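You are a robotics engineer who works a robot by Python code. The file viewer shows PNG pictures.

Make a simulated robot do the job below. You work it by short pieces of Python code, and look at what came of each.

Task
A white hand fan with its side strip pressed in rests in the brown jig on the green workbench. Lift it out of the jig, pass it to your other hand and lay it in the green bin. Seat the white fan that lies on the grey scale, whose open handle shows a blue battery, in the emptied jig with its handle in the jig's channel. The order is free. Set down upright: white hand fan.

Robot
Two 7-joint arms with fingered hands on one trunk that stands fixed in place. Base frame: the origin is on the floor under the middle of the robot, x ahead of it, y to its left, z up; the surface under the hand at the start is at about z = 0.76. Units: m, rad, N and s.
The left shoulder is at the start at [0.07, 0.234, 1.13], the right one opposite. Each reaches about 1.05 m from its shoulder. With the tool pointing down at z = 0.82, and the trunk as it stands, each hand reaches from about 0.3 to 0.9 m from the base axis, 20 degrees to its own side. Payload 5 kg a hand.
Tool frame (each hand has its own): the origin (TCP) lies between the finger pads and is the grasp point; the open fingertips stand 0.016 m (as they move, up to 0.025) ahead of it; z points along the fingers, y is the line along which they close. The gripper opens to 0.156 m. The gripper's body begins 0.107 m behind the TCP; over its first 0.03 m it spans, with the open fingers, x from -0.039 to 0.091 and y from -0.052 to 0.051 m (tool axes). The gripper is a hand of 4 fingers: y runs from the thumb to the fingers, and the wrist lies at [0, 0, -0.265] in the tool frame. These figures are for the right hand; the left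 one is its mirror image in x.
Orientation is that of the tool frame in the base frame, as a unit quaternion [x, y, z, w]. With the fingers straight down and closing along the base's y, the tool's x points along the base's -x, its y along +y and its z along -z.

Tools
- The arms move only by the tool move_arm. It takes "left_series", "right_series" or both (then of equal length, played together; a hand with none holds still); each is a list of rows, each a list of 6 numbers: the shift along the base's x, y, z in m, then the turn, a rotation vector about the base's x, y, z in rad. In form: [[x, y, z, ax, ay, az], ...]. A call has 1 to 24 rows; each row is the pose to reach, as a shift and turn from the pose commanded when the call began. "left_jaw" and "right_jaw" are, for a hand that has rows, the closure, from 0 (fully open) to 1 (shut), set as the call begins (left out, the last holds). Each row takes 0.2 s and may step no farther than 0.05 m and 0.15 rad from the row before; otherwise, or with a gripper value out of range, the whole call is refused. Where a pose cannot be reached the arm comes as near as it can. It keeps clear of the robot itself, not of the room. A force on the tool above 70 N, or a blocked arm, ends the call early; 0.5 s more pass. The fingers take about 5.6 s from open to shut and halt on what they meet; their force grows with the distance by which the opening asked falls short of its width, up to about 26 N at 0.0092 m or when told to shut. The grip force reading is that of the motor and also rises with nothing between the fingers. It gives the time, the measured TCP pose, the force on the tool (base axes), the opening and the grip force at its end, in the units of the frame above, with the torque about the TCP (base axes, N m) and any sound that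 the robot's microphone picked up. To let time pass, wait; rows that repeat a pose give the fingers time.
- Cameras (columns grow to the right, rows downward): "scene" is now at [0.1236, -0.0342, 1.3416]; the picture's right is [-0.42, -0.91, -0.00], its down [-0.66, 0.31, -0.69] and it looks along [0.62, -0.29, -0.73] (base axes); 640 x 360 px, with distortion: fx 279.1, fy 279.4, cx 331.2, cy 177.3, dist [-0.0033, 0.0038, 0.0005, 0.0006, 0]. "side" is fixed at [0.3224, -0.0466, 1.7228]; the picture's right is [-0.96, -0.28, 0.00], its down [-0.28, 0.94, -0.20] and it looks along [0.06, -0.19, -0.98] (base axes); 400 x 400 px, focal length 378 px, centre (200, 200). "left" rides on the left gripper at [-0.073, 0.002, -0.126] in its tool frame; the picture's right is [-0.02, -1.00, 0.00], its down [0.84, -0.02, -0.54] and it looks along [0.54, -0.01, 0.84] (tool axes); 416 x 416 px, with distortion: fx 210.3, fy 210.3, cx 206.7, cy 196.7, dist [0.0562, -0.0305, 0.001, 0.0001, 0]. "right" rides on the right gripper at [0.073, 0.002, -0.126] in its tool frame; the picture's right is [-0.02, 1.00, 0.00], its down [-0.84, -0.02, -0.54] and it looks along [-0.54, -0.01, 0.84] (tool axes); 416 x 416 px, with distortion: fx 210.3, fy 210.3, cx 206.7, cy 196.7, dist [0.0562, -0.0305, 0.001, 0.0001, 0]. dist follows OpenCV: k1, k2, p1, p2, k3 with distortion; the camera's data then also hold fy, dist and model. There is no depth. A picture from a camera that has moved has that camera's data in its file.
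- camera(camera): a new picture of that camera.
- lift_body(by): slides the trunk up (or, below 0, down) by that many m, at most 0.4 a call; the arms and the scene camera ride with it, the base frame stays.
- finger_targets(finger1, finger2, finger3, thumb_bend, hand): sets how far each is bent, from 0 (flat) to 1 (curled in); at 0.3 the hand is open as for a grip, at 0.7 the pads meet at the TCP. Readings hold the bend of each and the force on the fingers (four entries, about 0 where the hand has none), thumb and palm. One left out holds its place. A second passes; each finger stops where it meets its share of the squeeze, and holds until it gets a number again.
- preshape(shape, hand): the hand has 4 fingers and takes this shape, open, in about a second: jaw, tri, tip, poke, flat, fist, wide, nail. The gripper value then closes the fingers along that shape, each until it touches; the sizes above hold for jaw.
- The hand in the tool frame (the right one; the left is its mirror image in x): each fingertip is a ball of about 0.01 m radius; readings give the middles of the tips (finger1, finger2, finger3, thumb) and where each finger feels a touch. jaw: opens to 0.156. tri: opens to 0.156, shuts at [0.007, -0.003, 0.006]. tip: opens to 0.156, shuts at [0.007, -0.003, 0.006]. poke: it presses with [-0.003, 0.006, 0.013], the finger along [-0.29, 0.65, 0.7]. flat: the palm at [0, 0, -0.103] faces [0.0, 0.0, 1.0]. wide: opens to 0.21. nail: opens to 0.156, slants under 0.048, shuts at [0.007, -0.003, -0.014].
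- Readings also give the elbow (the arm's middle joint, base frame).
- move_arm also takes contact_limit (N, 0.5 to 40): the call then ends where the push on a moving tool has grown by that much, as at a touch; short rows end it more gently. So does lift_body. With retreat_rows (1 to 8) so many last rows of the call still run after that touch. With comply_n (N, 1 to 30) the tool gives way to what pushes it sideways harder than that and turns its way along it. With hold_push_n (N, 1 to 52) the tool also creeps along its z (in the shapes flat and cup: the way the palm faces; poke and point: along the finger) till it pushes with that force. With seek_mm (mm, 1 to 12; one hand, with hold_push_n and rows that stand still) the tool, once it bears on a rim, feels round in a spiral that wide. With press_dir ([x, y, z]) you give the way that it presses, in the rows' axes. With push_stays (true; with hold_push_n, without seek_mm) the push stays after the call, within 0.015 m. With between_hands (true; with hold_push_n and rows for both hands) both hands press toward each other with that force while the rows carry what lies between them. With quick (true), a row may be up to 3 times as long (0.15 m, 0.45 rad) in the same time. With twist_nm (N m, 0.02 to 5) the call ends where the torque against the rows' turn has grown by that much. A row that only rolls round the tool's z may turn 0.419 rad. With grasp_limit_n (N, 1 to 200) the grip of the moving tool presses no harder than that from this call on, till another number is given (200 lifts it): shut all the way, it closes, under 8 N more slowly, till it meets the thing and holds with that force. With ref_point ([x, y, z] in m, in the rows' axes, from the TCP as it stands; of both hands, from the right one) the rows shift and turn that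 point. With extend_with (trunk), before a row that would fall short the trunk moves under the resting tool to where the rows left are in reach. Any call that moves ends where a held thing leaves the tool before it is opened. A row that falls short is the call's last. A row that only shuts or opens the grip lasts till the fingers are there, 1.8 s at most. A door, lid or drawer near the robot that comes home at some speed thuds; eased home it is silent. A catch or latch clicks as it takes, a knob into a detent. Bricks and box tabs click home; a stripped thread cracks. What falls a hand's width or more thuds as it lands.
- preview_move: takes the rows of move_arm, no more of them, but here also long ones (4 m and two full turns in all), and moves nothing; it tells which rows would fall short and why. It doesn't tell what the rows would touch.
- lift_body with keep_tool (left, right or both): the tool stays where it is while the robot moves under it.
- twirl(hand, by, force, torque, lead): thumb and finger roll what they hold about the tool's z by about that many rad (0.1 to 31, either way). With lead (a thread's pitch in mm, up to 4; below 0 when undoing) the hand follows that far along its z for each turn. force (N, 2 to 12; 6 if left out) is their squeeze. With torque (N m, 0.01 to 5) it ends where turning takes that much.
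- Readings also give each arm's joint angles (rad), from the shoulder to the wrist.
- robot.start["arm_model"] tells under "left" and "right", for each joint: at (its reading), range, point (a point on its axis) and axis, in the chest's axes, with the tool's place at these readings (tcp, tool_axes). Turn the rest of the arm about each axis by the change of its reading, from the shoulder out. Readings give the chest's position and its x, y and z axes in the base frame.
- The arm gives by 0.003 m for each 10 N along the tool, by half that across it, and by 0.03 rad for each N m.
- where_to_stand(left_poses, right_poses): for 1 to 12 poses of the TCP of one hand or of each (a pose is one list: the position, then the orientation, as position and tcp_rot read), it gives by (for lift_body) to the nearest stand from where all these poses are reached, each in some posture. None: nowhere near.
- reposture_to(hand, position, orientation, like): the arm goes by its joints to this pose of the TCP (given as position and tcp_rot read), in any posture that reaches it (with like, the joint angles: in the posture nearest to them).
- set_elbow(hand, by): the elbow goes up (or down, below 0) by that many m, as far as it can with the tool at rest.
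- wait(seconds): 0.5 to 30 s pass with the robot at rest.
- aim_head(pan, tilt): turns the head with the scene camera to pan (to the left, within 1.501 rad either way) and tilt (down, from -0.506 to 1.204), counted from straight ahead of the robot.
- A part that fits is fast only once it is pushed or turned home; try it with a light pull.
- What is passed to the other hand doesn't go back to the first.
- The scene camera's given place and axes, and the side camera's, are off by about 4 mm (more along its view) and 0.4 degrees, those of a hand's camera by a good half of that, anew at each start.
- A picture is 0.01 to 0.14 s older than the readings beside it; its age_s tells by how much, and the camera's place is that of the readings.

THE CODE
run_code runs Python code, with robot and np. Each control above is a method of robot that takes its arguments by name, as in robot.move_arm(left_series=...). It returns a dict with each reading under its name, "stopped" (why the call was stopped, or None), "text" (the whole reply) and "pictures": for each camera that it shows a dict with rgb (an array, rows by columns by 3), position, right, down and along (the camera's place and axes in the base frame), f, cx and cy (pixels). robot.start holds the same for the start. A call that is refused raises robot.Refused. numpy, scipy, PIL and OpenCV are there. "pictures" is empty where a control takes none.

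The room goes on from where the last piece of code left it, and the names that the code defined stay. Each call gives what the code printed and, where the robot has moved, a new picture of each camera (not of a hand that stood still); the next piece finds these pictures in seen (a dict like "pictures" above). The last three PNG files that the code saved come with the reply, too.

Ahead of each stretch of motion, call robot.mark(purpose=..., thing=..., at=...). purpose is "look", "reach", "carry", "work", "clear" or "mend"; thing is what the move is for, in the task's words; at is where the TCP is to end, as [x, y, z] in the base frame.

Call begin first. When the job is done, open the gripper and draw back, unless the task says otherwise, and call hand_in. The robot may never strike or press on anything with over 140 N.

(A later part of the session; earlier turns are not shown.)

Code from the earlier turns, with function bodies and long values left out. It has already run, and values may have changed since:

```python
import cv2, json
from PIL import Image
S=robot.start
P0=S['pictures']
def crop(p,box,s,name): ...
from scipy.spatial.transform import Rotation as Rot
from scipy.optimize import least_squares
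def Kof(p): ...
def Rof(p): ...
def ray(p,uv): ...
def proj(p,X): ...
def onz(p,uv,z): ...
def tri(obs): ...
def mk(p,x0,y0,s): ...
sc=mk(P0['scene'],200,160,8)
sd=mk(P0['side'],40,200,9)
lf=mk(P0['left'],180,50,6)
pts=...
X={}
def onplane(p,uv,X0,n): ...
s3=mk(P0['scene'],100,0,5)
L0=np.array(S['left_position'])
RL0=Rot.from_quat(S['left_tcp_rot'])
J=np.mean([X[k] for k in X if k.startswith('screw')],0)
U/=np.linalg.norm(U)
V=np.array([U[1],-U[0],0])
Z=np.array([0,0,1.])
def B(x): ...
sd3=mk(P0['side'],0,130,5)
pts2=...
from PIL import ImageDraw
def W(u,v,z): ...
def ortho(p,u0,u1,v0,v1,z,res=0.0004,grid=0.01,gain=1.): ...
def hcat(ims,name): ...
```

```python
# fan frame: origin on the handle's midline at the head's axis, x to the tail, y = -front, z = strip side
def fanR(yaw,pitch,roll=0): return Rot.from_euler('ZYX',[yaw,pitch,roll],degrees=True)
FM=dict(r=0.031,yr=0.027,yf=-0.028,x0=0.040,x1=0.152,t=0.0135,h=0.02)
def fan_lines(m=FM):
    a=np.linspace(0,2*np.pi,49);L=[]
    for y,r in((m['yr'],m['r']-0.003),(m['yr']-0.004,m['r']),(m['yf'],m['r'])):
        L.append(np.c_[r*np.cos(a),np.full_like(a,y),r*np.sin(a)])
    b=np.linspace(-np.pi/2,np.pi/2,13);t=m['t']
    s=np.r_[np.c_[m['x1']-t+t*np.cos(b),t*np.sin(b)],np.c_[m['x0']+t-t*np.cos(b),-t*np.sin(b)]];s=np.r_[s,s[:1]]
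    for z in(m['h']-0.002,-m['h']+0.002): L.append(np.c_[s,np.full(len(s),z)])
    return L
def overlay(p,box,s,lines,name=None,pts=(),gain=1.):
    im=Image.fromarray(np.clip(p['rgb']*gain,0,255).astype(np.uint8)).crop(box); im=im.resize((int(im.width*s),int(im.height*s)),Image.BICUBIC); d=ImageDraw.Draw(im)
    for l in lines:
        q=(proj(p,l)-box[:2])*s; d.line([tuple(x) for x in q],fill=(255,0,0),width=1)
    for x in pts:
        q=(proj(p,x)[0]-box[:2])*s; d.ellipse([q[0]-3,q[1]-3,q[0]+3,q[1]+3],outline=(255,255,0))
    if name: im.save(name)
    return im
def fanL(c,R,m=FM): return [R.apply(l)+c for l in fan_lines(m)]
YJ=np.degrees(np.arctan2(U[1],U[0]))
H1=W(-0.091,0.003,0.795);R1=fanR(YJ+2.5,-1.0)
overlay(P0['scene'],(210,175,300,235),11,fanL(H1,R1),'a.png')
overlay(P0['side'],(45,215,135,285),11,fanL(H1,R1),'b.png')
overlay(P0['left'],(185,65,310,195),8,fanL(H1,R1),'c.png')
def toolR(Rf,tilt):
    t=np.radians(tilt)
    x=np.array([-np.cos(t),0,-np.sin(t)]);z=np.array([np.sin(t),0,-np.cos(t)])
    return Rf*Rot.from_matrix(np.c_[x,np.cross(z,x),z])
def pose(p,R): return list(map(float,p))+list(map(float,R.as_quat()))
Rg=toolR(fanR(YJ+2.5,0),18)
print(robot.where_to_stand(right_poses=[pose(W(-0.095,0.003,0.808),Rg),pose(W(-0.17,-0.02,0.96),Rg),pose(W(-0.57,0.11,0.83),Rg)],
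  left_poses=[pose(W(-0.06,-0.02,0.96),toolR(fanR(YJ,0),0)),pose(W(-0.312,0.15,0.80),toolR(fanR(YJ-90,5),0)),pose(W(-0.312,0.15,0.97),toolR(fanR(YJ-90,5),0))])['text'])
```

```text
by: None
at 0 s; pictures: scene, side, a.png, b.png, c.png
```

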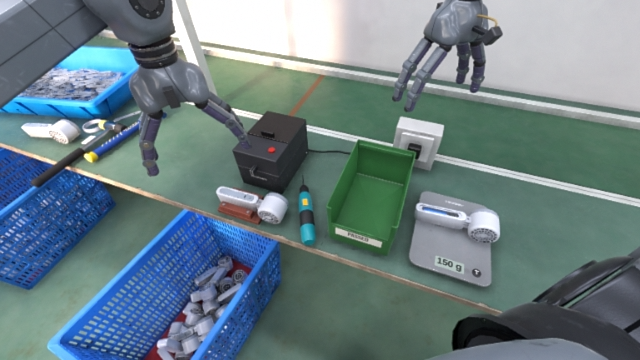

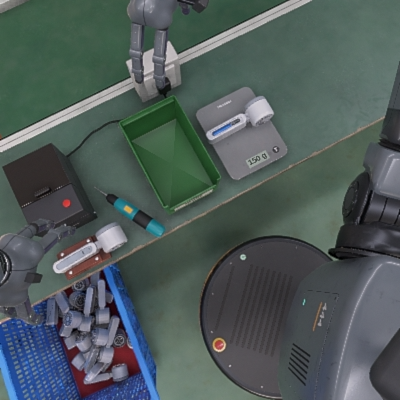

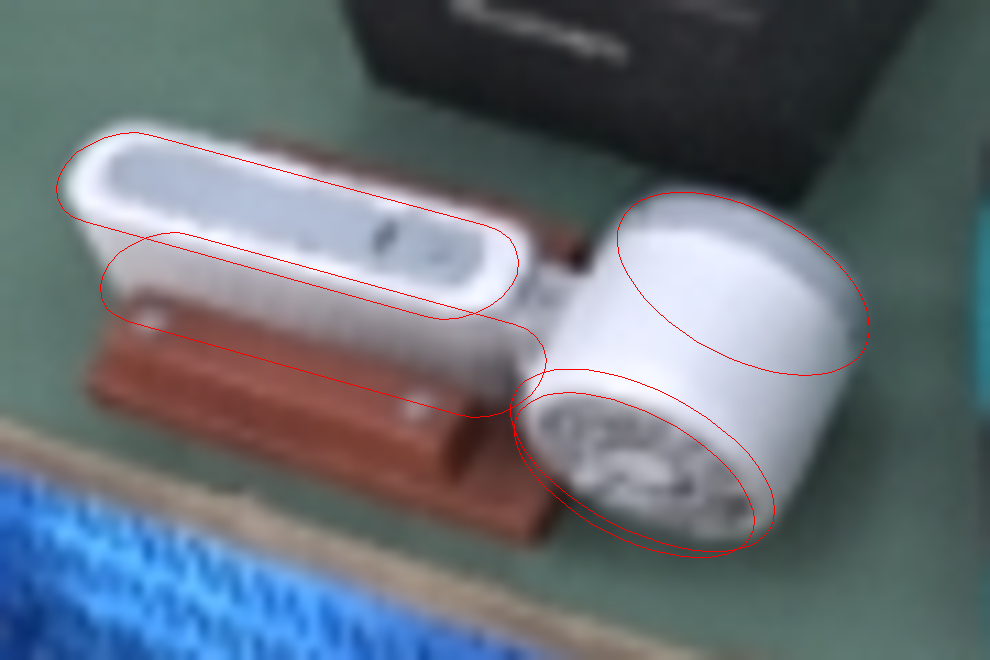

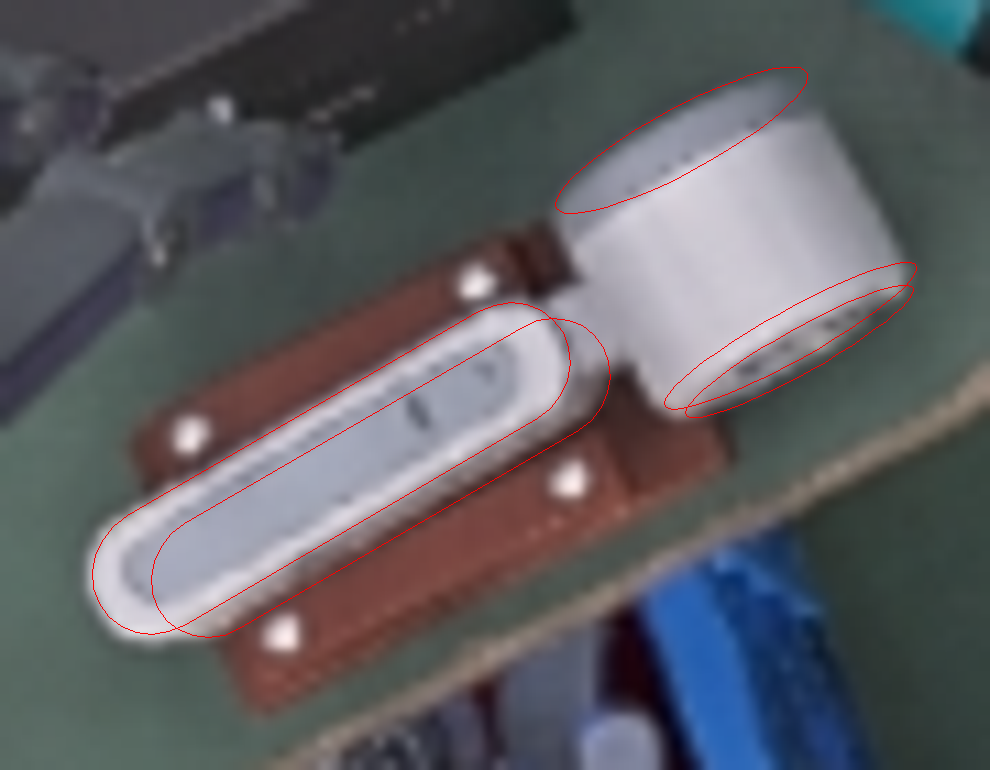

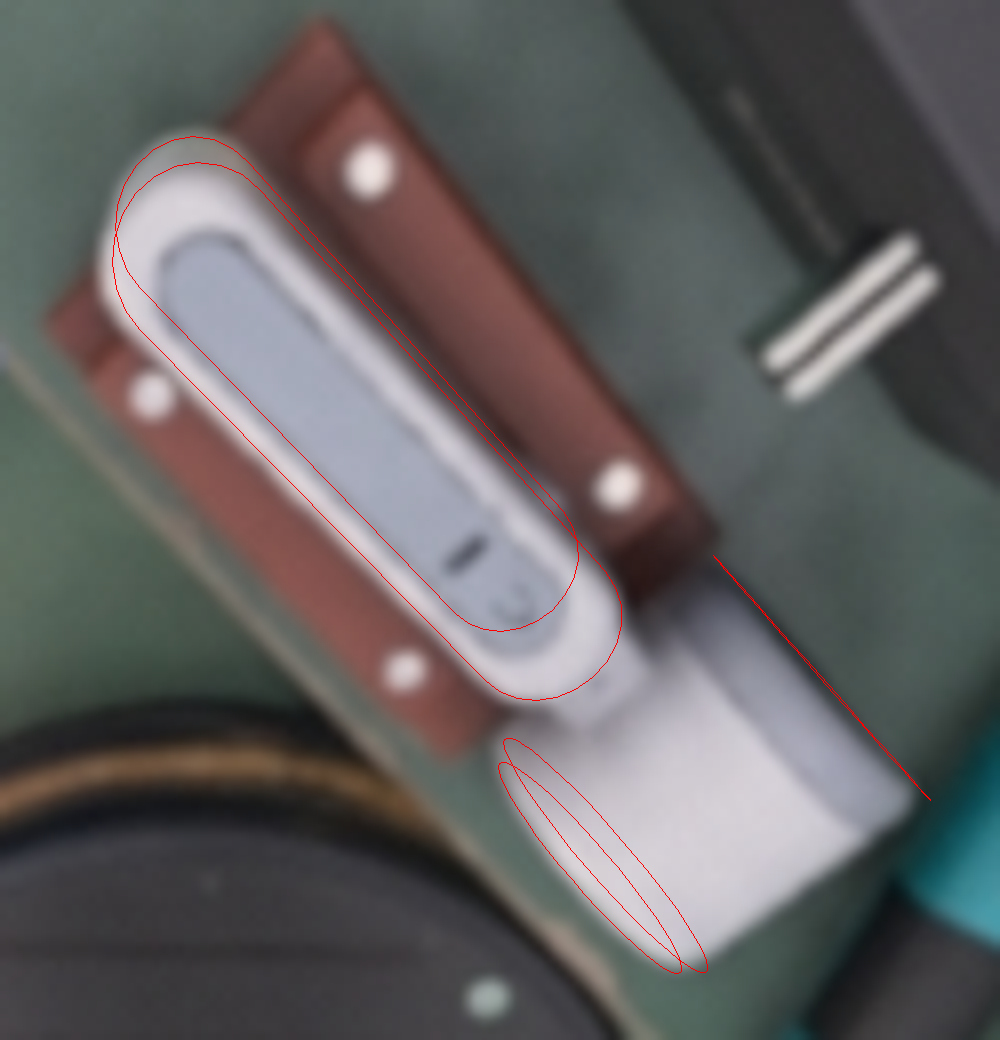

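```python
def ws(hand,p,R):
    r=robot.where_to_stand(**{hand+'_poses':[pose(p,R)]}); return r['text'].replace('\n',' | ')
print('R jig',ws('right',W(-0.095,0.003,0.808),Rg))
print('R ho',ws('right',W(-0.17,-0.02,0.96),Rg))
print('R scale',ws('right',W(-0.57,0.11,0.83),Rg))
print('L ho',ws('left',W(-0.06,-0.02,0.96),toolR(fanR(YJ,0),0)))
for z in(0.80,0.97):
    print('L bin tail far',z,ws('left',W(-0.312,0.15,z),toolR(fanR(YJ-90,5),0)))
    print('L bin tail near',z,ws('left',W(-0.312,0.06,z),toolR(fanR(YJ+90,5),0)))
    print('R bin tail far',z,ws('right',W(-0.312,0.15,z),toolR(fanR(YJ+90,-5),0)))
print('L jig head',ws('left',W(-0.095,0.003,0.808),toolR(fanR(YJ+2.5,0),30)))
```

```text
R jig by: 0.0
R ho by: 0.0
R scale by: 0.0
L ho by: 0.0
L bin tail far 0.8 by: None
L bin tail near 0.8 by: 0.0
R bin tail far 0.8 by: 0.0
L bin tail far 0.97 by: None
L bin tail near 0.97 by: 0.0
R bin tail far 0.97 by: 0.0
L jig head by: 0.0
at 0 s; pictures: scene, side
```

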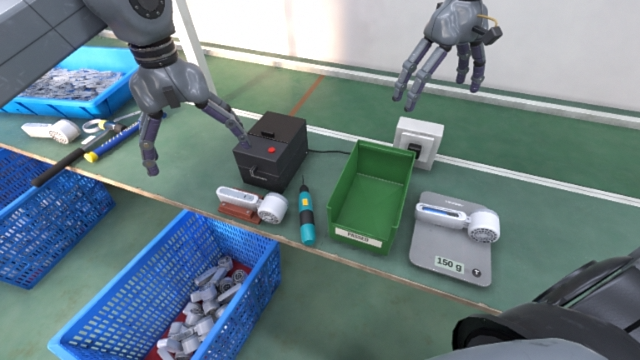

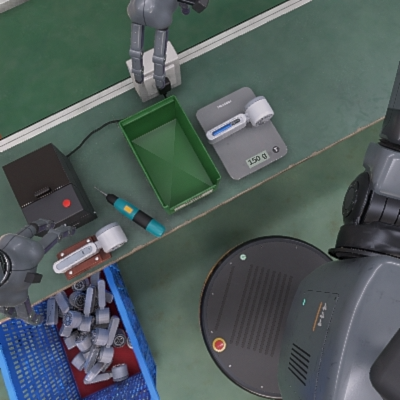

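```python
CUR={h:[np.array(S[h+'_position']),Rot.from_quat(S[h+'_tcp_rot'])] for h in('left','right')}
def row(h,p,R):
    return list(map(float,np.r_[p-CUR[h][0],(R*CUR[h][1].inv()).as_rotvec()]))
Rl=toolR(fanR(YJ,0),0)
rr=[(W(-0.13,0.0,0.98),Rg),(W(-0.095,0.003,0.808),Rg),(W(-0.17,-0.02,0.96),Rg),(W(-0.17,-0.02,0.96),Rg),(W(-0.60,0.11,0.98),Rg),(W(-0.60,0.11,0.93),Rg),(W(-0.60,0.11,0.93),Rg),(W(-0.60,0.11,0.93),Rg)]
for yaw,v in((90,0.06),(-90,0.15)):
    ll=[CUR['left'],CUR['left'],(W(-0.05,-0.02,1.02),Rl),(W(-0.06,-0.02,0.96),Rl),(W(-0.06,-0.02,0.96),Rl),(W(-0.2,v/2,0.96),toolR(fanR(YJ+yaw/2,3),0)),(W(-0.312,v,0.96),toolR(fanR(YJ+yaw,5),0)),(W(-0.312,v,0.80),toolR(fanR(YJ+yaw,5),0))]
    r=robot.preview_move(right_series=[row('right',*x) for x in rr],left_series=[row('left',*x) for x in ll]);print(r['text'])
```

```text
every row is in reach
left fingertips at the last pose, as now bent (base frame): [[0.362, -0.321, 0.793], [0.393, -0.352, 0.796], [0.517, -0.227, 0.796], [0.486, -0.197, 0.793]]
right fingertips at the last pose, as now bent (base frame): [[0.194, -0.468, 0.918], [0.222, -0.437, 0.932], [0.351, -0.555, 0.932], [0.323, -0.586, 0.918]]
left hand would fall short: row 7, 8 (row 7: joint 2 at its end (1 is at the shoulder); short by 0.022 m and 0.122 rad; no clear posture reaches the last pose from here; it does with the tool turned by [0.0, -0.262, -0.017] rad about the base axes; with extend_with the robot looks for a place from which the rows are in reach)
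left fingertips at the last pose, as now bent (base frame): [[0.58, -0.29, 0.793], [0.549, -0.259, 0.796], [0.425, -0.384, 0.796], [0.456, -0.415, 0.793]]
right fingertips at the last pose, as now bent (base frame): [[0.194, -0.468, 0.918], [0.222, -0.437, 0.932], [0.351, -0.555, 0.932], [0.323, -0.586, 0.918]]
at 0 s; pictures: scene, side
```

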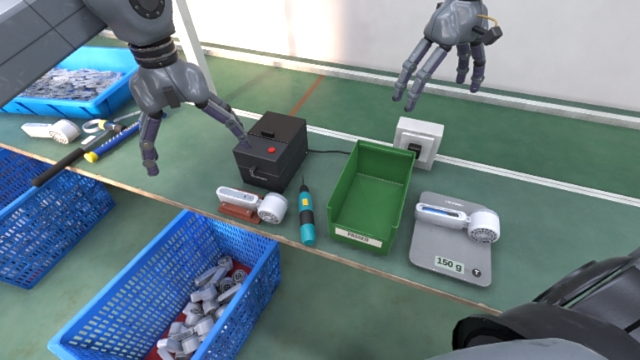

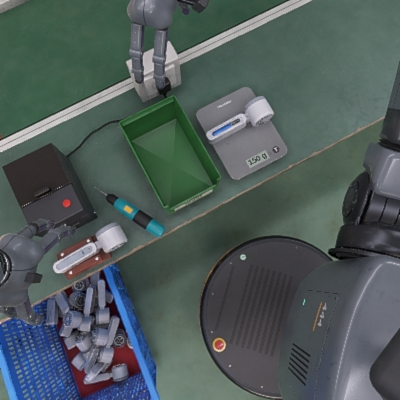

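```python
from scipy.spatial.transform import Slerp
from scipy.special import comb
def bez(P,t):
    P=np.array(P);n=len(P)-1
    return sum(np.outer(comb(n,i)*t**i*(1-t)**(n-i),P[i]) for i in range(n+1))
def ease(t,a=0.3):
    # trapezoid speed profile
    t=np.clip(t,0,1);v=1/(1-a)
    return np.where(t<a,v*t*t/(2*a),np.where(t>1-a,1-v*(1-t)**2/(2*a),v*(t-a/2)))
def path(h,ctrl,R=None,n=12,rs=(0,1),ts=(0,1)):
    p0,R0=CUR[h];R=R0 if R is None else R
    C=bez([p0]+list(ctrl),np.linspace(0,1,400));s=np.r_[0,np.cumsum(np.linalg.norm(np.diff(C,axis=0),axis=1))]
    t=np.arange(1,n+1)/n;e=ease((t-ts[0])/(ts[1]-ts[0]))
    Ps=np.c_[[np.interp(e*s[-1],s,C[:,k]) for k in range(3)]].T
    rv=(R*R0.inv()).as_rotvec();er=ease((t-rs[0])/(rs[1]-rs[0]))
    return [(Ps[i],Rot.from_rotvec(rv*er[i])*R0) for i in range(n)]
LAST=S
def show(r,hs=('left','right')):
    print('t',r['t'],'stopped:',r['stopped'],{k:r[k] for k in r if 'sound' in k or 'heard' in k})
    for h in hs:
        print(h,'bench',B(np.array(r[h+'_position'])),{k[len(h)+1:]:r[k] for k in r if k.startswith(h+'_') and k[len(h)+1:] not in('shape',)})
def go(left=None,right=None,**kw):
    global LAST
    a={}
    for h,pl in(('left',left),('right',right)):
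        if pl is not None: a[h+'_series']=[row(h,*x) for x in pl]
    r=robot.move_arm(**a,**kw);LAST=r
    for h,pl in(('left',left),('right',right)):
        if pl is not None:
            CUR[h]=[np.array(pl[-1][0]),pl[-1][1]] if not r['stopped'] else [np.array(r[h+'_position']),Rot.from_quat(r[h+'_tcp_rot'])]
    show(r,[h for h,pl in(('left',left),('right',right)) if pl is not None]);return r
def clos(w): return 1-w/0.156
H1=W(-0.091,0.002,0.796)
zt=Rg.apply([0,0,1])
G1=H1-0.0135*zt; pre=G1-0.07*zt
pl=path('right',[W(-0.17,0.03,1.03),pre-0.10*zt,pre],Rg,n=18,rs=(0,0.8))
for p,R in pl: print(B(p))
print(robot.preview_move(right_series=[row('right',*x) for x in pl])['text'])
robot.mark(purpose='reach',thing='white hand fan in the brown jig',at=list(map(float,G1)))
r=go(right=pl,right_jaw=clos(0.074))
print(r['text'])
```

```text
[-0.3897  0.265   1.0294]
[-0.3828  0.2577  1.0294]
[-0.3715  0.2455  1.0293]
[-0.3556  0.2285  1.0289]
[-0.3352  0.2066  1.028 ]
[-0.311   0.1808  1.0263]
[-0.2865  0.1547  1.0235]
[-0.2621  0.1287  1.0195]
[-0.2377  0.103   1.0136]
[-0.2135  0.0778  1.0052]
[-0.1898  0.0537  0.9931]
[-0.1673  0.0322  0.9753]
[-0.1479  0.0159  0.9507]
[-0.1347  0.0077  0.9252]
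[-0.1263  0.0045  0.9037]
[-0.1209  0.0035  0.8881]
[-0.1178  0.0032  0.8786]
[-0.1168  0.0031  0.8754]
every row is in reach
right fingertips at the last pose, as now bent (base frame): [[0.459, -0.05, 0.863], [0.488, -0.02, 0.877], [0.616, -0.137, 0.877], [0.588, -0.168, 0.863]]
t 4.1 stopped: None {}
right bench [-0.1174  0.0029  0.8753] {'position': [0.5367, -0.0959, 0.8753], 'tcp_rot': [-0.4, 0.903, 0.065, 0.142], 'wrist_force': [0.0, -0.8, 0.9], 'ft_torque': [0.03, 0.02, -0.02], 'width': 0.0729, 'grasp_force': 0.1, 'bend': [0.51, 0.51, 0.51, 0.51], 'finger forces': [0.0, 0.0, 0.0, 0.1, 0.1, 0.0], 'fingertips': [[0.0222, 0.0465, 0.0059], [-0.0217, 0.0461, 0.0057], [-0.0222, -0.046, 0.0057], [0.0218, -0.046, 0.0055]], 'joint angles': [-0.703, 2.36, 0.583, 2.039, -1.14, 0.777, 1.592], 'elbow': [0.2604, -0.4657, 1.3114]}
t: 4.1
left_position: [0.6171, 0.0285, 0.9796]
left_tcp_rot: [0.0, 1.0, 0.0, 0.0]
left_wrist_force: [-0.3, 1.0, 0.7]
left_ft_torque: [0.0, -0.03, 0.01]
left_width: 0.1562
left_grasp_force: 0.0
left_shape: jaw
left_bend: [0.3, 0.3, 0.3, 0.3]
left_finger forces: [0.0, 0.0, 0.1, 0.0, 0.1, 0.0]
left_fingertips: [[-0.021, 0.0879, 0.0057], [0.0222, 0.0885, 0.0067], [0.0216, -0.0878, 0.006], [-0.0224, -0.0881, 0.006]]
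left_joint angles: [1.562, 0.496, -1.295, 1.415, -1.621, 1.838, -0.658]
left_elbow: [0.3926, 0.3747, 1.136]
right_position: [0.5367, -0.0959, 0.8753]
right_tcp_rot: [-0.4, 0.903, 0.065, 0.142]
right_wrist_force: [0.0, -0.8, 0.9]
right_ft_torque: [0.03, 0.02, -0.02]
right_width: 0.0729
right_grasp_force: 0.1
right_shape: jaw
right_bend: [0.51, 0.51, 0.51, 0.51]
right_finger forces: [0.0, 0.0, 0.0, 0.1, 0.1, 0.0]
right_fingertips: [[0.0222, 0.0465, 0.0059], [-0.0217, 0.0461, 0.0057], [-0.0222, -0.046, 0.0057], [0.0218, -0.046, 0.0055]]
right_joint angles: [-0.703, 2.36, 0.583, 2.039, -1.14, 0.777, 1.592]
right_elbow: [0.2604, -0.4657, 1.3114]
right joints allow a turn about the tool's z of: [1.571, -4.712]
trunk travel left (down, up): [-0.515, 0.425]
chest position: [0.0006, -0.0004, 1.1278]
chest axes: [[1.0, 0.0, -0.0002], [0.0, 1.0, 0.0001], [0.0002, -0.0001, 1.0]]
head pan, tilt: [-0.435, 0.812]
at 4 s; pictures: scene, right, side
```

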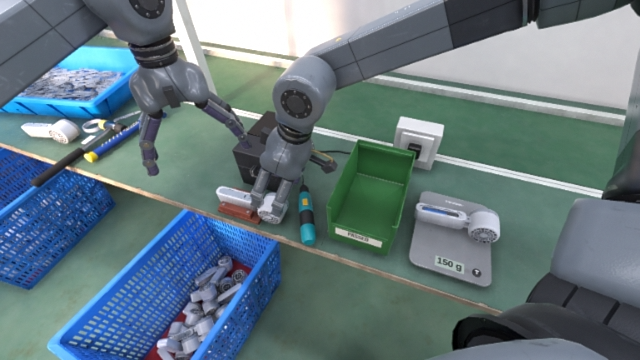

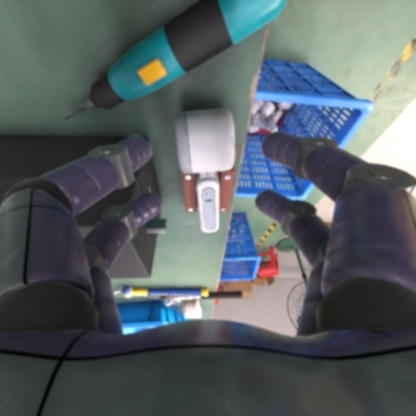

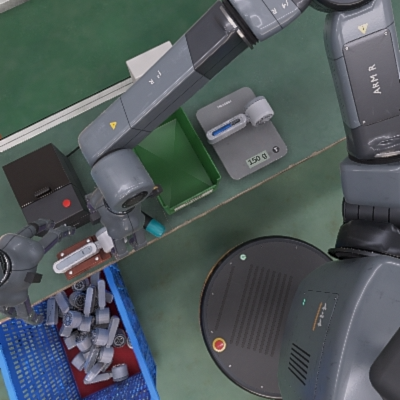

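```python
P1=dict(seen); P1['left']=robot.camera(camera='left')['pictures']['left']; r1=LAST
def tips(r,h):
    return Rot.from_quat(r[h+'_tcp_rot']).apply(np.array(r[h+'_fingertips']))+np.array(r[h+'_position'])
scr=[X[k] for k in X if k.startswith('screw')]
overlay(P1['right'],(150,90,270,250),7,fanL(H1,R1),'a.png',pts=scr)
overlay(P1['right'],(0,100,416,340),4,[],'b.png',pts=tips(r1,'right'))
overlay(P1['left'],(170,50,416,330),4,[],'c.png',pts=tips(r1,'right'))
print({k:v for k,v in P1['right'].items() if k!='rgb'})
```

```text
{'position': array([ 0.4638, -0.1752,  0.9727]), 'right': array([-0.7232,  0.6905,  0.011 ]), 'down': array([0.4407, 0.4492, 0.7772]), 'along': array([ 0.5318,  0.5669, -0.6291]), 'f': 210.3, 'cx': 206.7, 'cy': 196.7, 'fy': 210.3, 'dist': array([ 0.0562, -0.0305,  0.001 ,  0.0001,  0.    ]), 'model': 'radial', 'age_s': 0.046}
at 4 s; pictures: a.png, b.png, c.png
```

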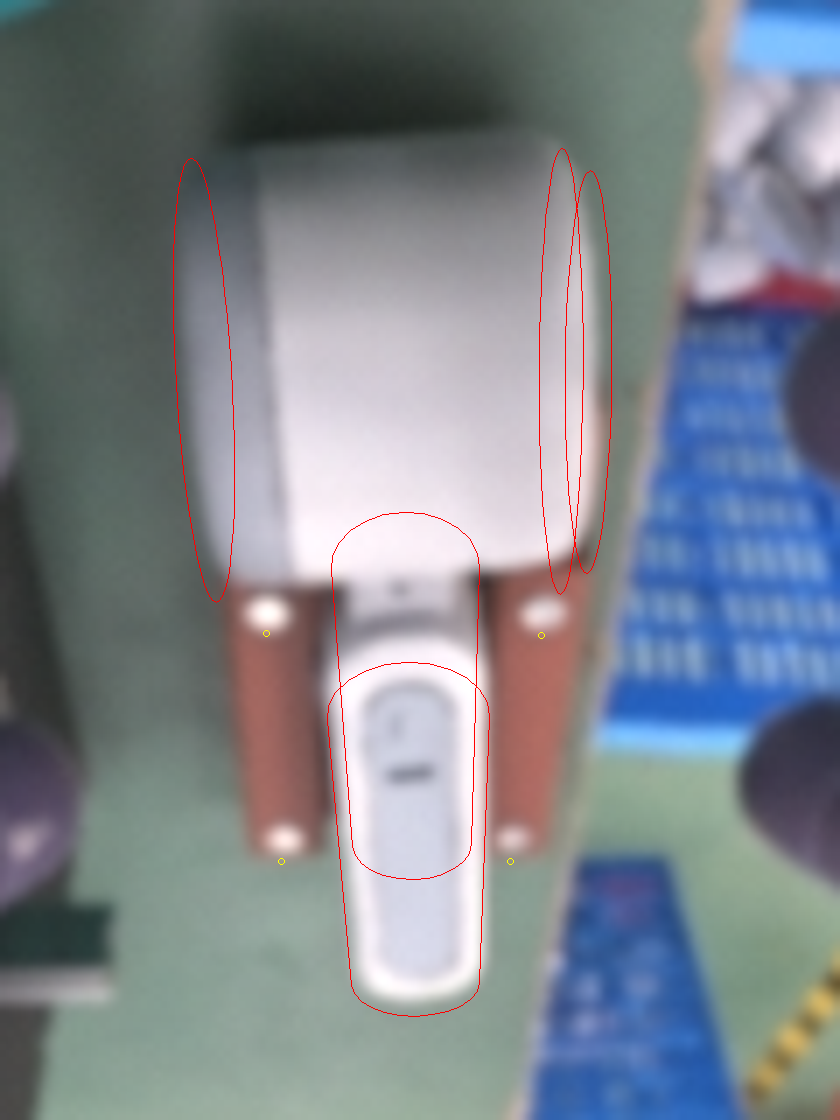

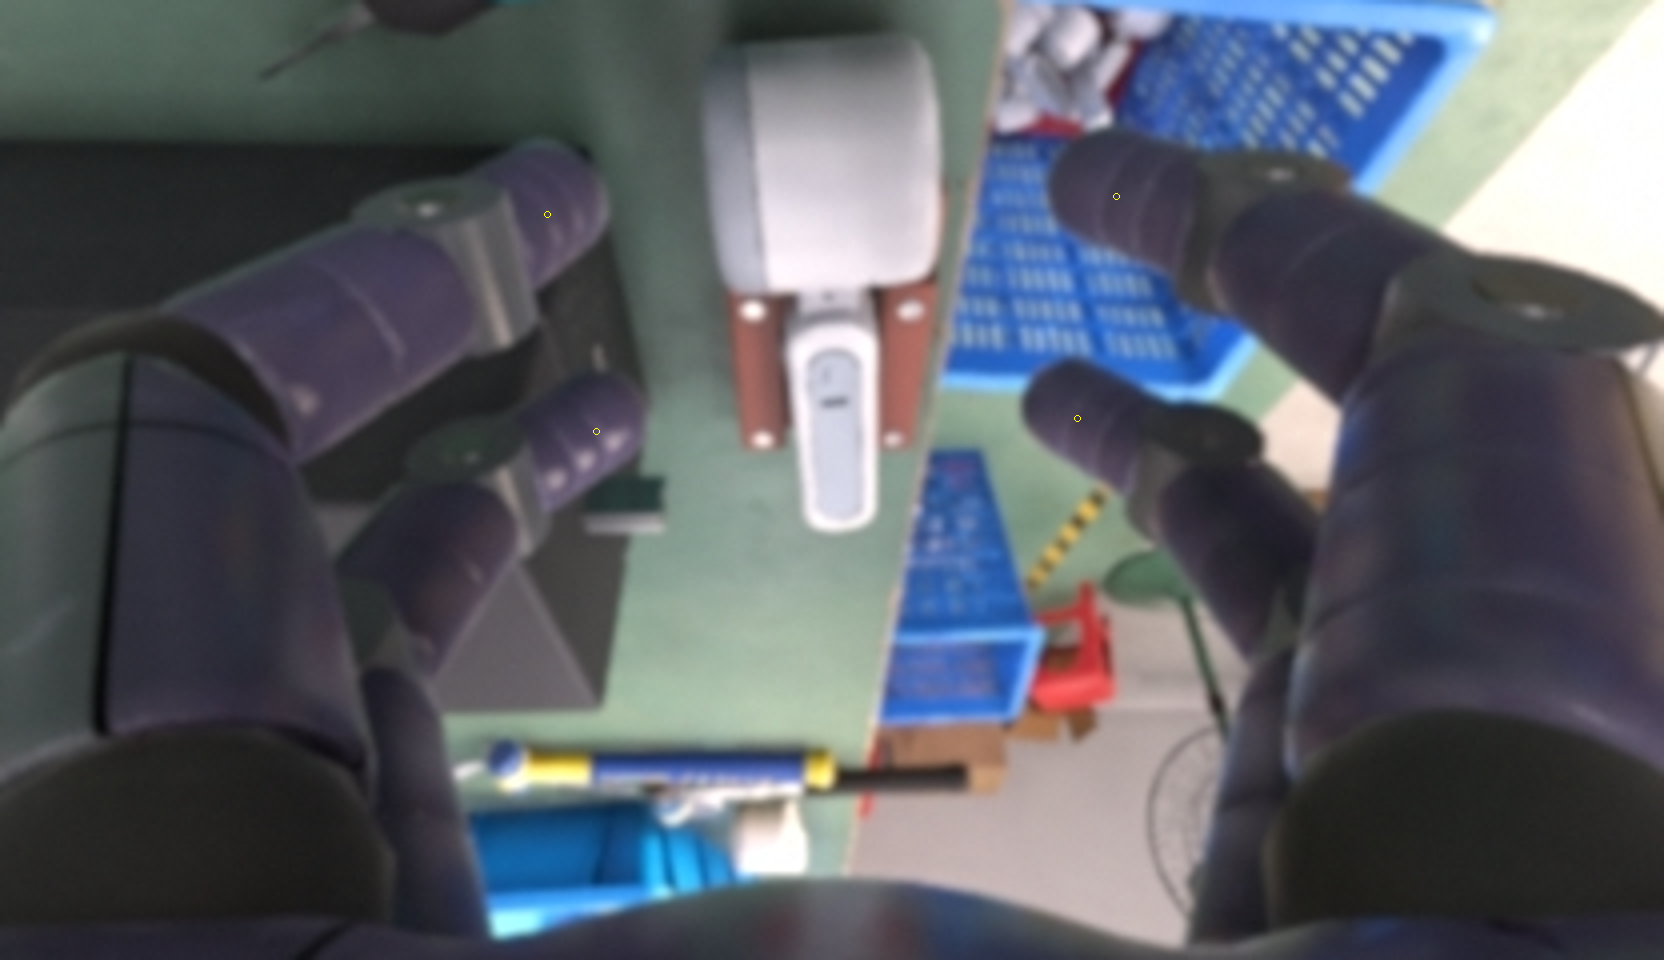

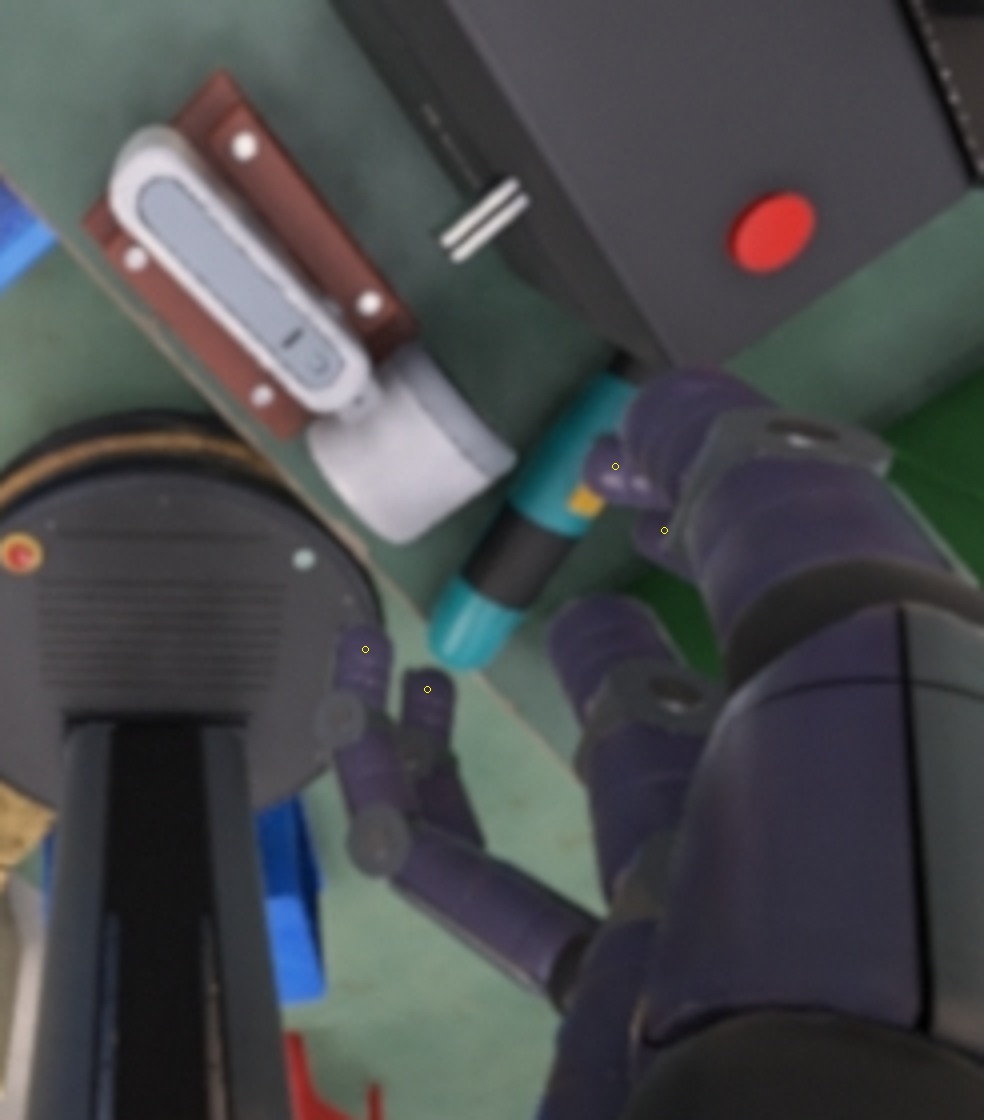

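```python
for PP in(P0,P1):
    for k in PP: PP[k]['name']=k
ra=mk(P1['right'],150,90,7); rb=mk(P1['right'],0,100,4); lc=mk(P1['left'],170,50,4)
OBS={k:list(v) for k,v in {**pts,**pts2}.items()}
OBS['screw far-head'].append(ra(266,613));OBS['screw near-head'].append(ra(543,613))
OBS['screw far-tail'].append(ra(284,839));OBS['screw near-tail'].append(ra(512,838))
OBS['usb'].append(ra(411,773));OBS['strip head'].append(ra(410,680));OBS['strip tail'].append(ra(417,982))
OBS['box top front L'].append(rb(598,709));OBS['box bot front R'].append(rb(592,150));OBS['rail tip'].append(rb(664,522))
for k in('bin floor near L','plate near head top','plate near tail top'): OBS.pop(k)
CN=['scene','side','left','right']
def corr(p,E):
    e=E[p['name']];q=dict(p);R=Rof(p)
    R2=(R.T@Rot.from_rotvec(e[3:]).as_matrix()).T
    q['position']=p['position']+R.T@e[:3];q['right'],q['down'],q['along']=R2;return q
KNOWN=[]
def BA():
    keys=list(OBS);x0=np.r_[np.zeros(24),np.concatenate([tri(OBS[k])[0] for k in keys])]
    sig=np.concatenate([[.0025,.0025,.004,.005,.005,.005]]*2+[[.0014,.0014,.002,.003,.003,.003]]*2)
    def f(x):
        E={c:x[6*i:6*i+6] for i,c in enumerate(CN)};o=[x[:24]/sig];cache={}
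        def cc(p):
            if id(p) not in cache: cache[id(p)]=corr(p,E)
            return cache[id(p)]
        for i,k in enumerate(keys):
            s=0.25 if k.startswith('screw') or k in('usb','red button','T') else 0.6
            for p,uv in OBS[k]: o.append((proj(cc(p),x[24+3*i:27+3*i])[0]-uv)/s)
        for (p,uv),Xk,s in KNOWN: o.append((proj(cc(p),Xk)[0]-uv)/s)
        return np.concatenate(o)
    r=least_squares(f,x0,loss='soft_l1',f_scale=1.5,x_scale=0.003,diff_step=None)
    E={c:r.x[6*i:6*i+6] for i,c in enumerate(CN)}
    sd_=np.sqrt(np.diag(np.linalg.inv(r.jac.T@r.jac)))
    print('rms',np.sqrt(np.mean(r.fun**2)),E)
    Xn={k:r.x[24+3*i:27+3*i] for i,k in enumerate(keys)}
    for i,k in enumerate(keys): print(k,B(Xn[k]),sd_[24+3*i:27+3*i])
    return E,Xn
E,XB=BA()
Rr=Rot.from_quat(r1['right_tcp_rot']);pr=np.array(r1['right_position'])
for name,o,xx in[('pip L-cam',lc(380,846),-0.033),('dip L-cam',lc(340,716),-0.032),('pip R-cam',rb(1530,298),0.033),('dip R-cam',rb(1275,170),0.032),('dip- R-cam',rb(430,203),0.032)]:
    Xw=onplane(corr(o[0],E),o[1],pr+Rr.apply([xx,0,0]),Rr.apply([1,0,0]));print(name,Rr.inv().apply(Xw-pr))
for uv in((349,846),(410,846)):
    o=lc(*uv);Xw=onplane(corr(o[0],E),o[1],pr+Rr.apply([-0.033,0,0]),Rr.apply([1,0,0]));print('disc',Rr.inv().apply(Xw-pr))
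```

```text
rms 0.44156567924391366 {'scene': array([-0.0011,  0.0013, -0.0035, -0.0038, -0.0003,  0.0012]), 'side': array([ 0.0007, -0.0004,  0.0038, -0.0021,  0.0005,  0.0009]), 'left': array([-0.0001, -0.0003,  0.0012,  0.0004,  0.0001, -0.0003]), 'right': array([ 0.0003,  0.0013, -0.0017, -0.0018,  0.0005,  0.0026])}
screw near-tail [ 0.0345 -0.0257  0.7902] [0.0013 0.0013 0.0019]
screw near-head [-0.0352 -0.0256  0.7902] [0.0012 0.0012 0.0018]
screw far-tail [0.0347 0.0239 0.7902] [0.0013 0.0013 0.0019]
screw far-head [-0.0351  0.024   0.7903] [0.0013 0.0012 0.0018]
usb [-0.0182 -0.0016  0.8135] [0.0012 0.0012 0.0017]
strip tail [ 0.0512 -0.0046  0.8159] [0.0014 0.0014 0.002 ]
strip head [-0.0416 -0.0006  0.812 ] [0.0013 0.0013 0.0019]
red button [-0.0511  0.1001  0.8907] [0.0012 0.0012 0.0017]
bin far L top [-0.2386  0.2176  0.8841] [0.002  0.0014 0.0024]
bin far R top [-0.3837  0.2186  0.8849] [0.0017 0.0012 0.0028]
bin near L top [-0.2377 -0.0122  0.8847] [0.0022 0.0016 0.0041]
bin near R top [-0.3827 -0.0125  0.8847] [0.002  0.0022 0.0046]
bin floor far L [-0.2452  0.2076  0.7711] [0.0022 0.0015 0.003 ]
bin floor far R [-0.3773  0.2106  0.7685] [0.0029 0.0033 0.006 ]
lip L [-0.2475 -0.0095  0.8252] [0.0024 0.0018 0.0049]
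lip R [-0.3728 -0.0119  0.8291] [0.0022 0.0023 0.0053]
T [-0.5629  0.0056  0.7826] [0.0019 0.0027 0.0051]
batt blue end head [-0.4849  0.1077  0.8218] [0.0023 0.0034 0.0056]
fan2 opening tail [-0.4302  0.1094  0.8161] [0.0024 0.0031 0.0056]
fan2 opening head [-0.5094  0.1074  0.8261] [0.0023 0.0036 0.0057]
fan2 top tail [-0.416   0.1098  0.8153] [0.0024 0.003  0.0054]
fan2 top head [-0.5259  0.1093  0.8254] [0.0022 0.0037 0.0058]
logo [-0.5082  0.1808  0.7815] [0.0026 0.004  0.0063]
box top front R [-0.0741  0.0717  0.882 ] [0.0013 0.0014 0.002 ]
box top front L [0.0451 0.0716 0.8853] [0.0014 0.0012 0.0017]
box bot front R [-0.0765  0.0695  0.7668] [0.0022 0.0014 0.0033]
box bot front L [0.0439 0.0706 0.7655] [0.0016 0.0015 0.0034]
rail tip [-0.0156  0.0477  0.8546] [0.0013 0.0012 0.0017]
rail root [-0.0155  0.0698  0.8551] [0.0014 0.0016 0.0029]
pip L-cam [-0.033   0.0667 -0.0579]
dip L-cam [-0.032   0.0608 -0.0154]
pip R-cam [ 0.033   0.0666 -0.0555]
dip R-cam [ 0.032   0.0608 -0.0155]
dip- R-cam [ 0.032  -0.0529 -0.0189]
disc [-0.033   0.0756 -0.0531]
disc [-0.033   0.0586 -0.0622]
at 4 s; pictures: none, as the robot has not moved
```

```python
FM.update(r=0.0305,yr=0.0265,yf=-0.027,x0=0.040,x1=0.152,t=0.0135,h=0.02)
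H1=W(-0.091,0.0017,0.791);R1=fanR(YJ+2.5,-2.2)
C0={k:corr(p,E) for k,p in P0.items()};C1={k:corr(p,E) for k,p in P1.items()}
hcat([overlay(C1['right'],(150,90,270,250),6,fanL(H1,R1)),overlay(C0['left'],(185,65,310,195),7,fanL(H1,R1))],'a.png')
def housing(r,h='right',L=0.03,w=0.012):
    sg=1 if h=='right' else -1
    c=np.array([0.073*sg,0.002,-0.126]);a=np.array([-0.54*sg,0,0.84]);d=np.array([-0.84*sg,0,-0.54]);y=np.array([0,1,0])
    sq=np.array([c+w*(i*d+j*y) for i,j in((1,1),(1,-1),(-1,-1),(-1,1),(1,1))])
    Ls=[sq,sq-L*a]+[np.array([s,s-L*a]) for s in sq[:4]]
    R=Rot.from_quat(r[h+'_tcp_rot']);return [R.apply(l)+r[h+'_position'] for l in Ls]
hcat([overlay(C0['scene'],(465,5,515,55),14,housing(S)),overlay(C1['scene'],(300,140,350,190),14,housing(r1))],'b.png')
boxL=[W(np.array([-0.075,-0.075,0.045,0.045,-0.075,-0.075]),np.array([0.071]*5+[0.2]),np.array([0.765,0.885,0.885,0.765,0.765,0.765]))]
hcat([overlay(C1['right'],(40,110,200,300),5,boxL,gain=2),overlay(C0['left'],(240,20,400,190),5,boxL,gain=2)],'c.png')
```

```text
at 4 s; pictures: a.png, b.png, c.png
```

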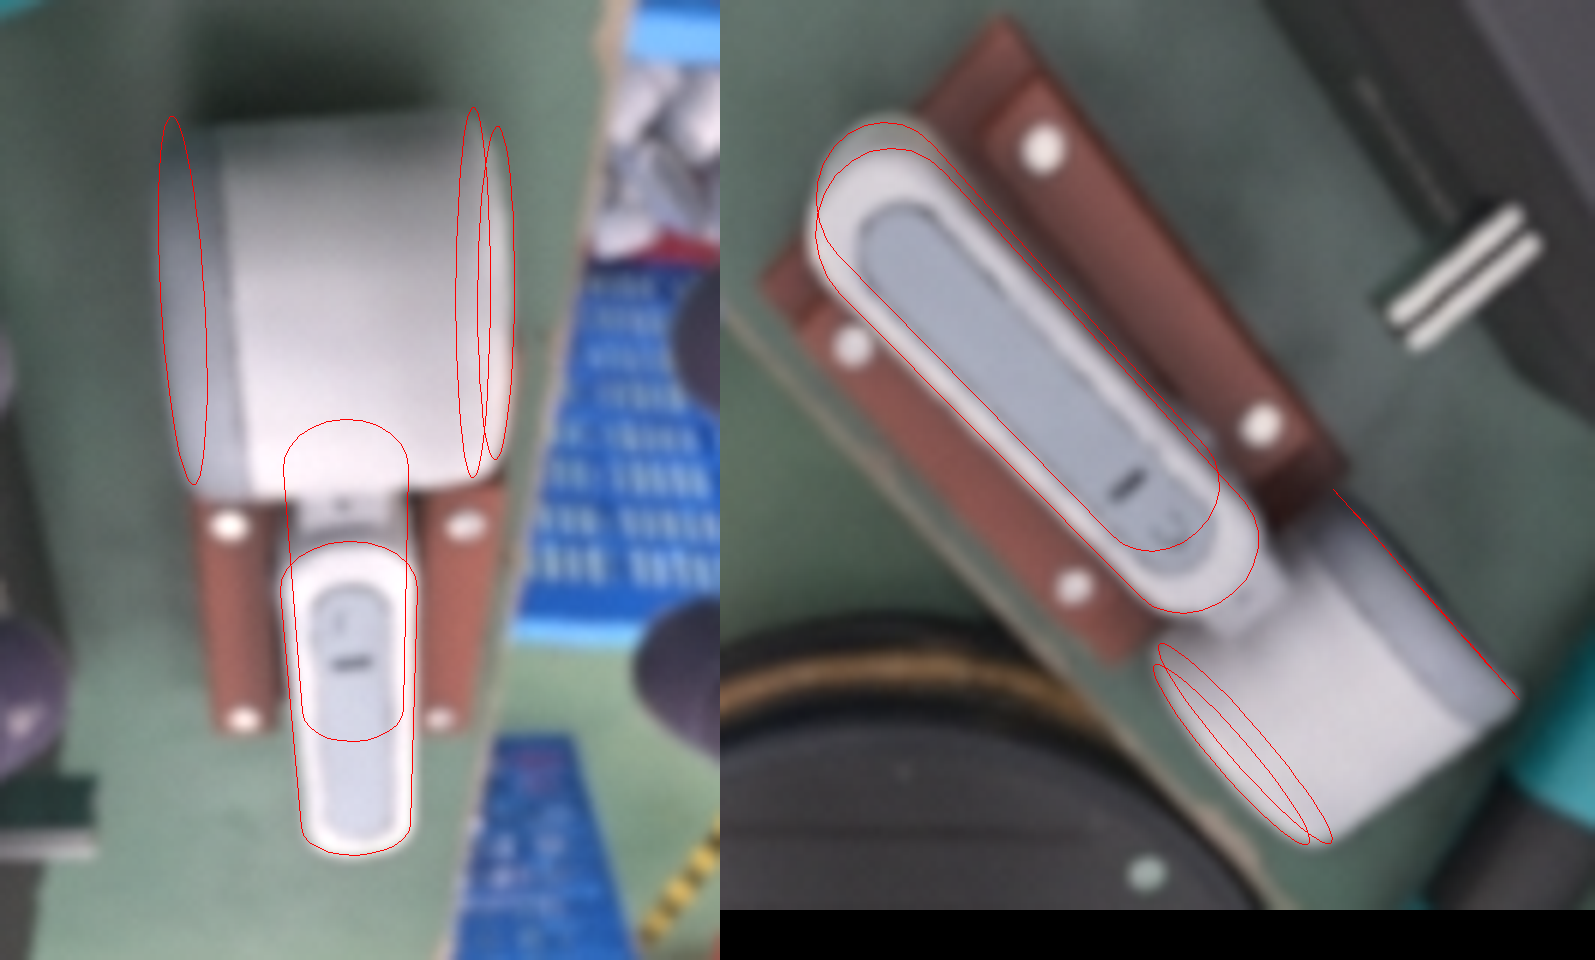

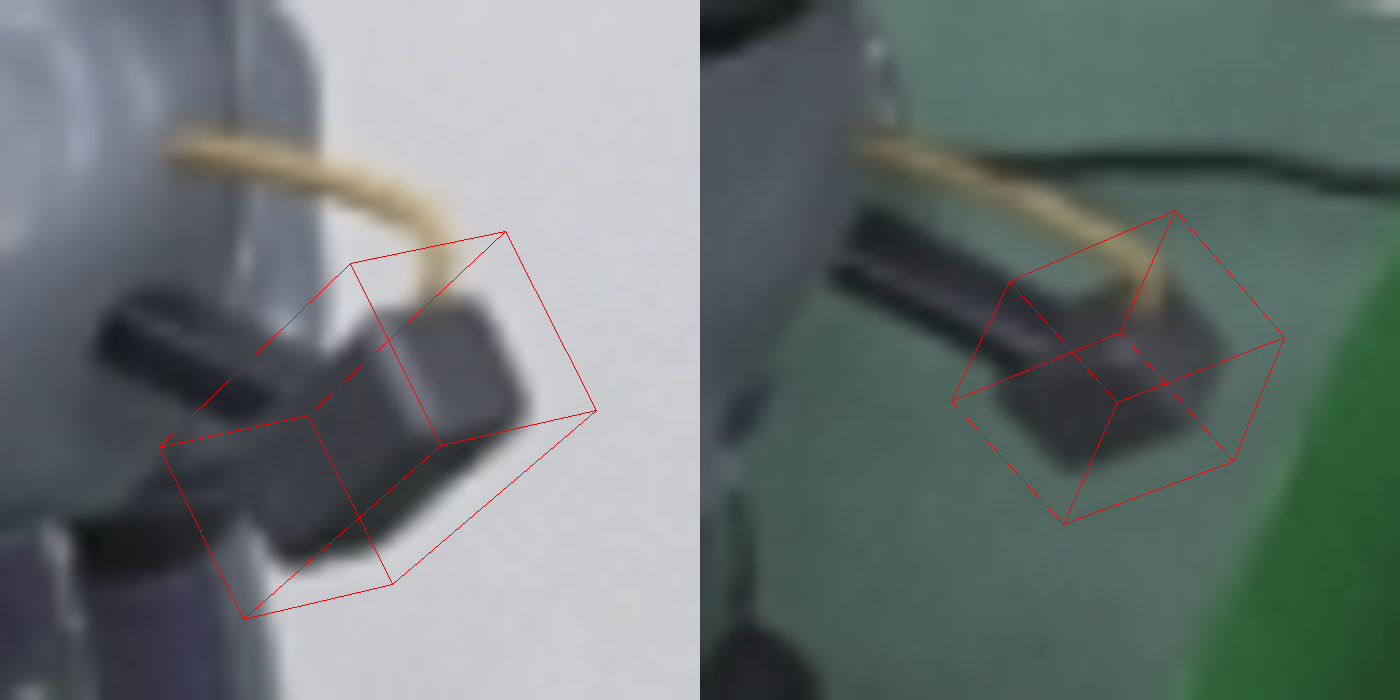

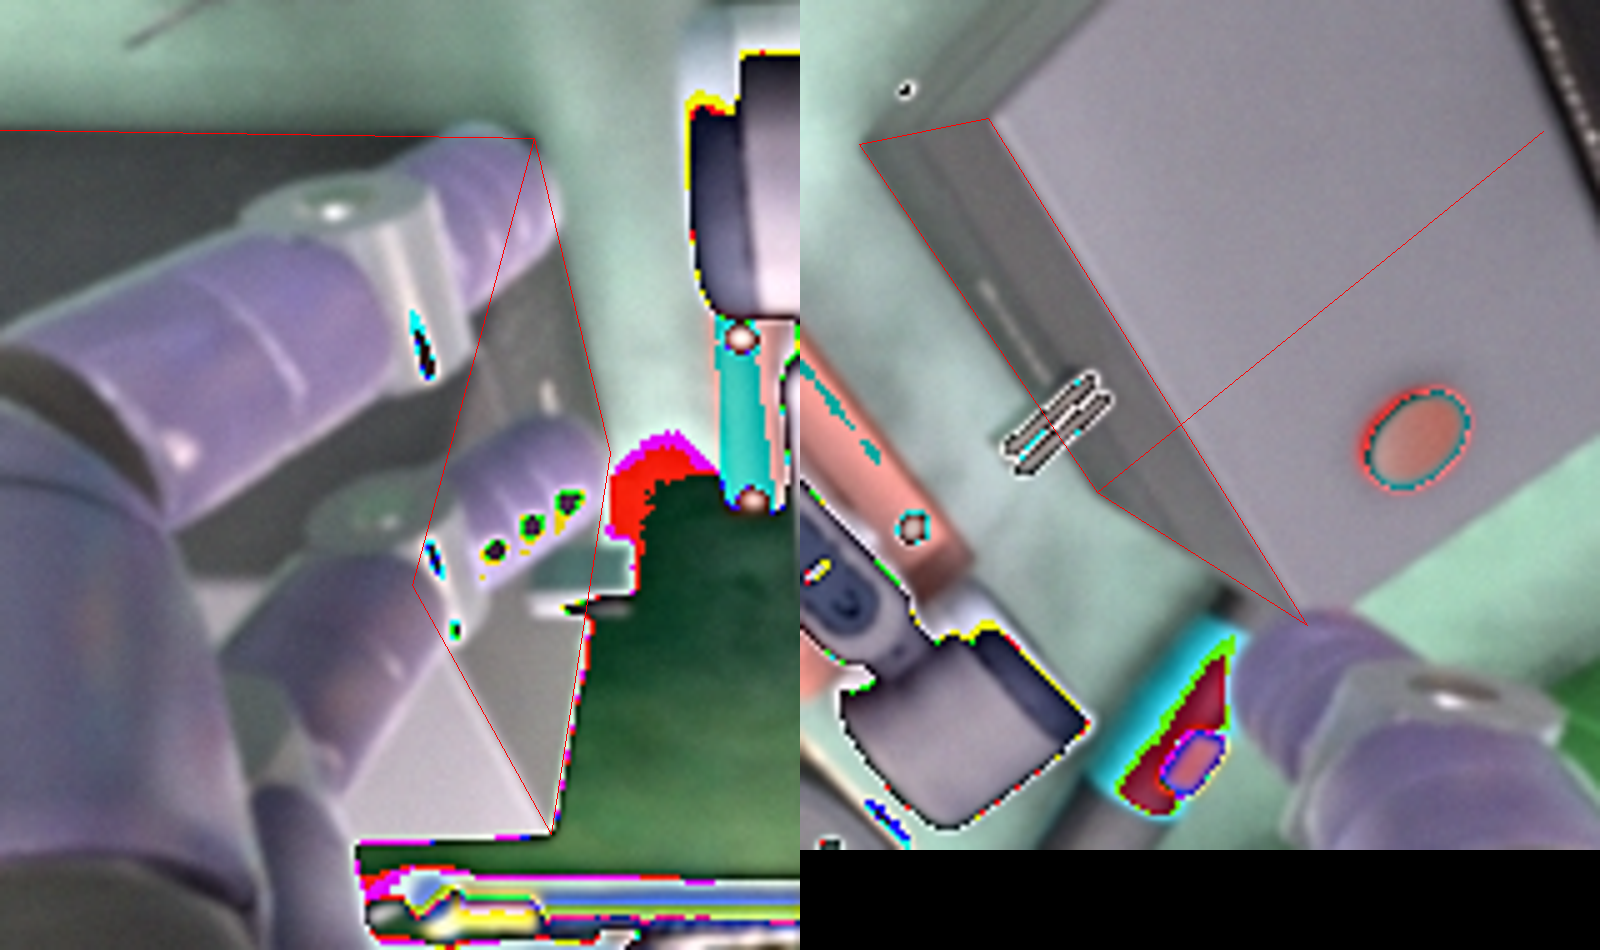

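```python
H1=W(-0.091,0.0017,0.792);R1=fanR(YJ+2.5,-2.2);FM['r']=0.031
Rg=toolR(fanR(YJ+2.5,0),23);zt=Rg.apply([0,0,1])
G1=H1-0.012*zt
robot.mark(purpose='reach',thing='white hand fan in the brown jig',at=list(map(float,G1)))
r=go(right=path('right',[G1-0.04*zt,G1],Rg,n=8,rs=(0,0.6)),right_jaw=clos(0.067),contact_limit=5)
```

```text
t 7.8 stopped: None {}
right bench [-0.0961  0.0014  0.8029] {'position': [0.5507, -0.0797, 0.8029], 'tcp_rot': [-0.396, 0.896, 0.081, 0.183], 'wrist_force': [-0.4, -0.6, -0.6], 'ft_torque': [0.01, -0.03, -0.02], 'width': 0.0666, 'grasp_force': 0.2, 'bend': [0.53, 0.53, 0.53, 0.53], 'finger forces': [0.0, 0.1, 0.0, 0.1, 0.0, 0.0], 'fingertips': [[0.0221, 0.0434, 0.0057], [-0.0218, 0.0431, 0.0064], [-0.0214, -0.0435, 0.0065], [0.0217, -0.0434, 0.0066]], 'joint angles': [-0.852, 2.428, 0.546, 2.011, -1.281, 0.534, 1.682], 'elbow': [0.2967, -0.4528, 1.2926]}
at 8 s; pictures: scene, right, side
```

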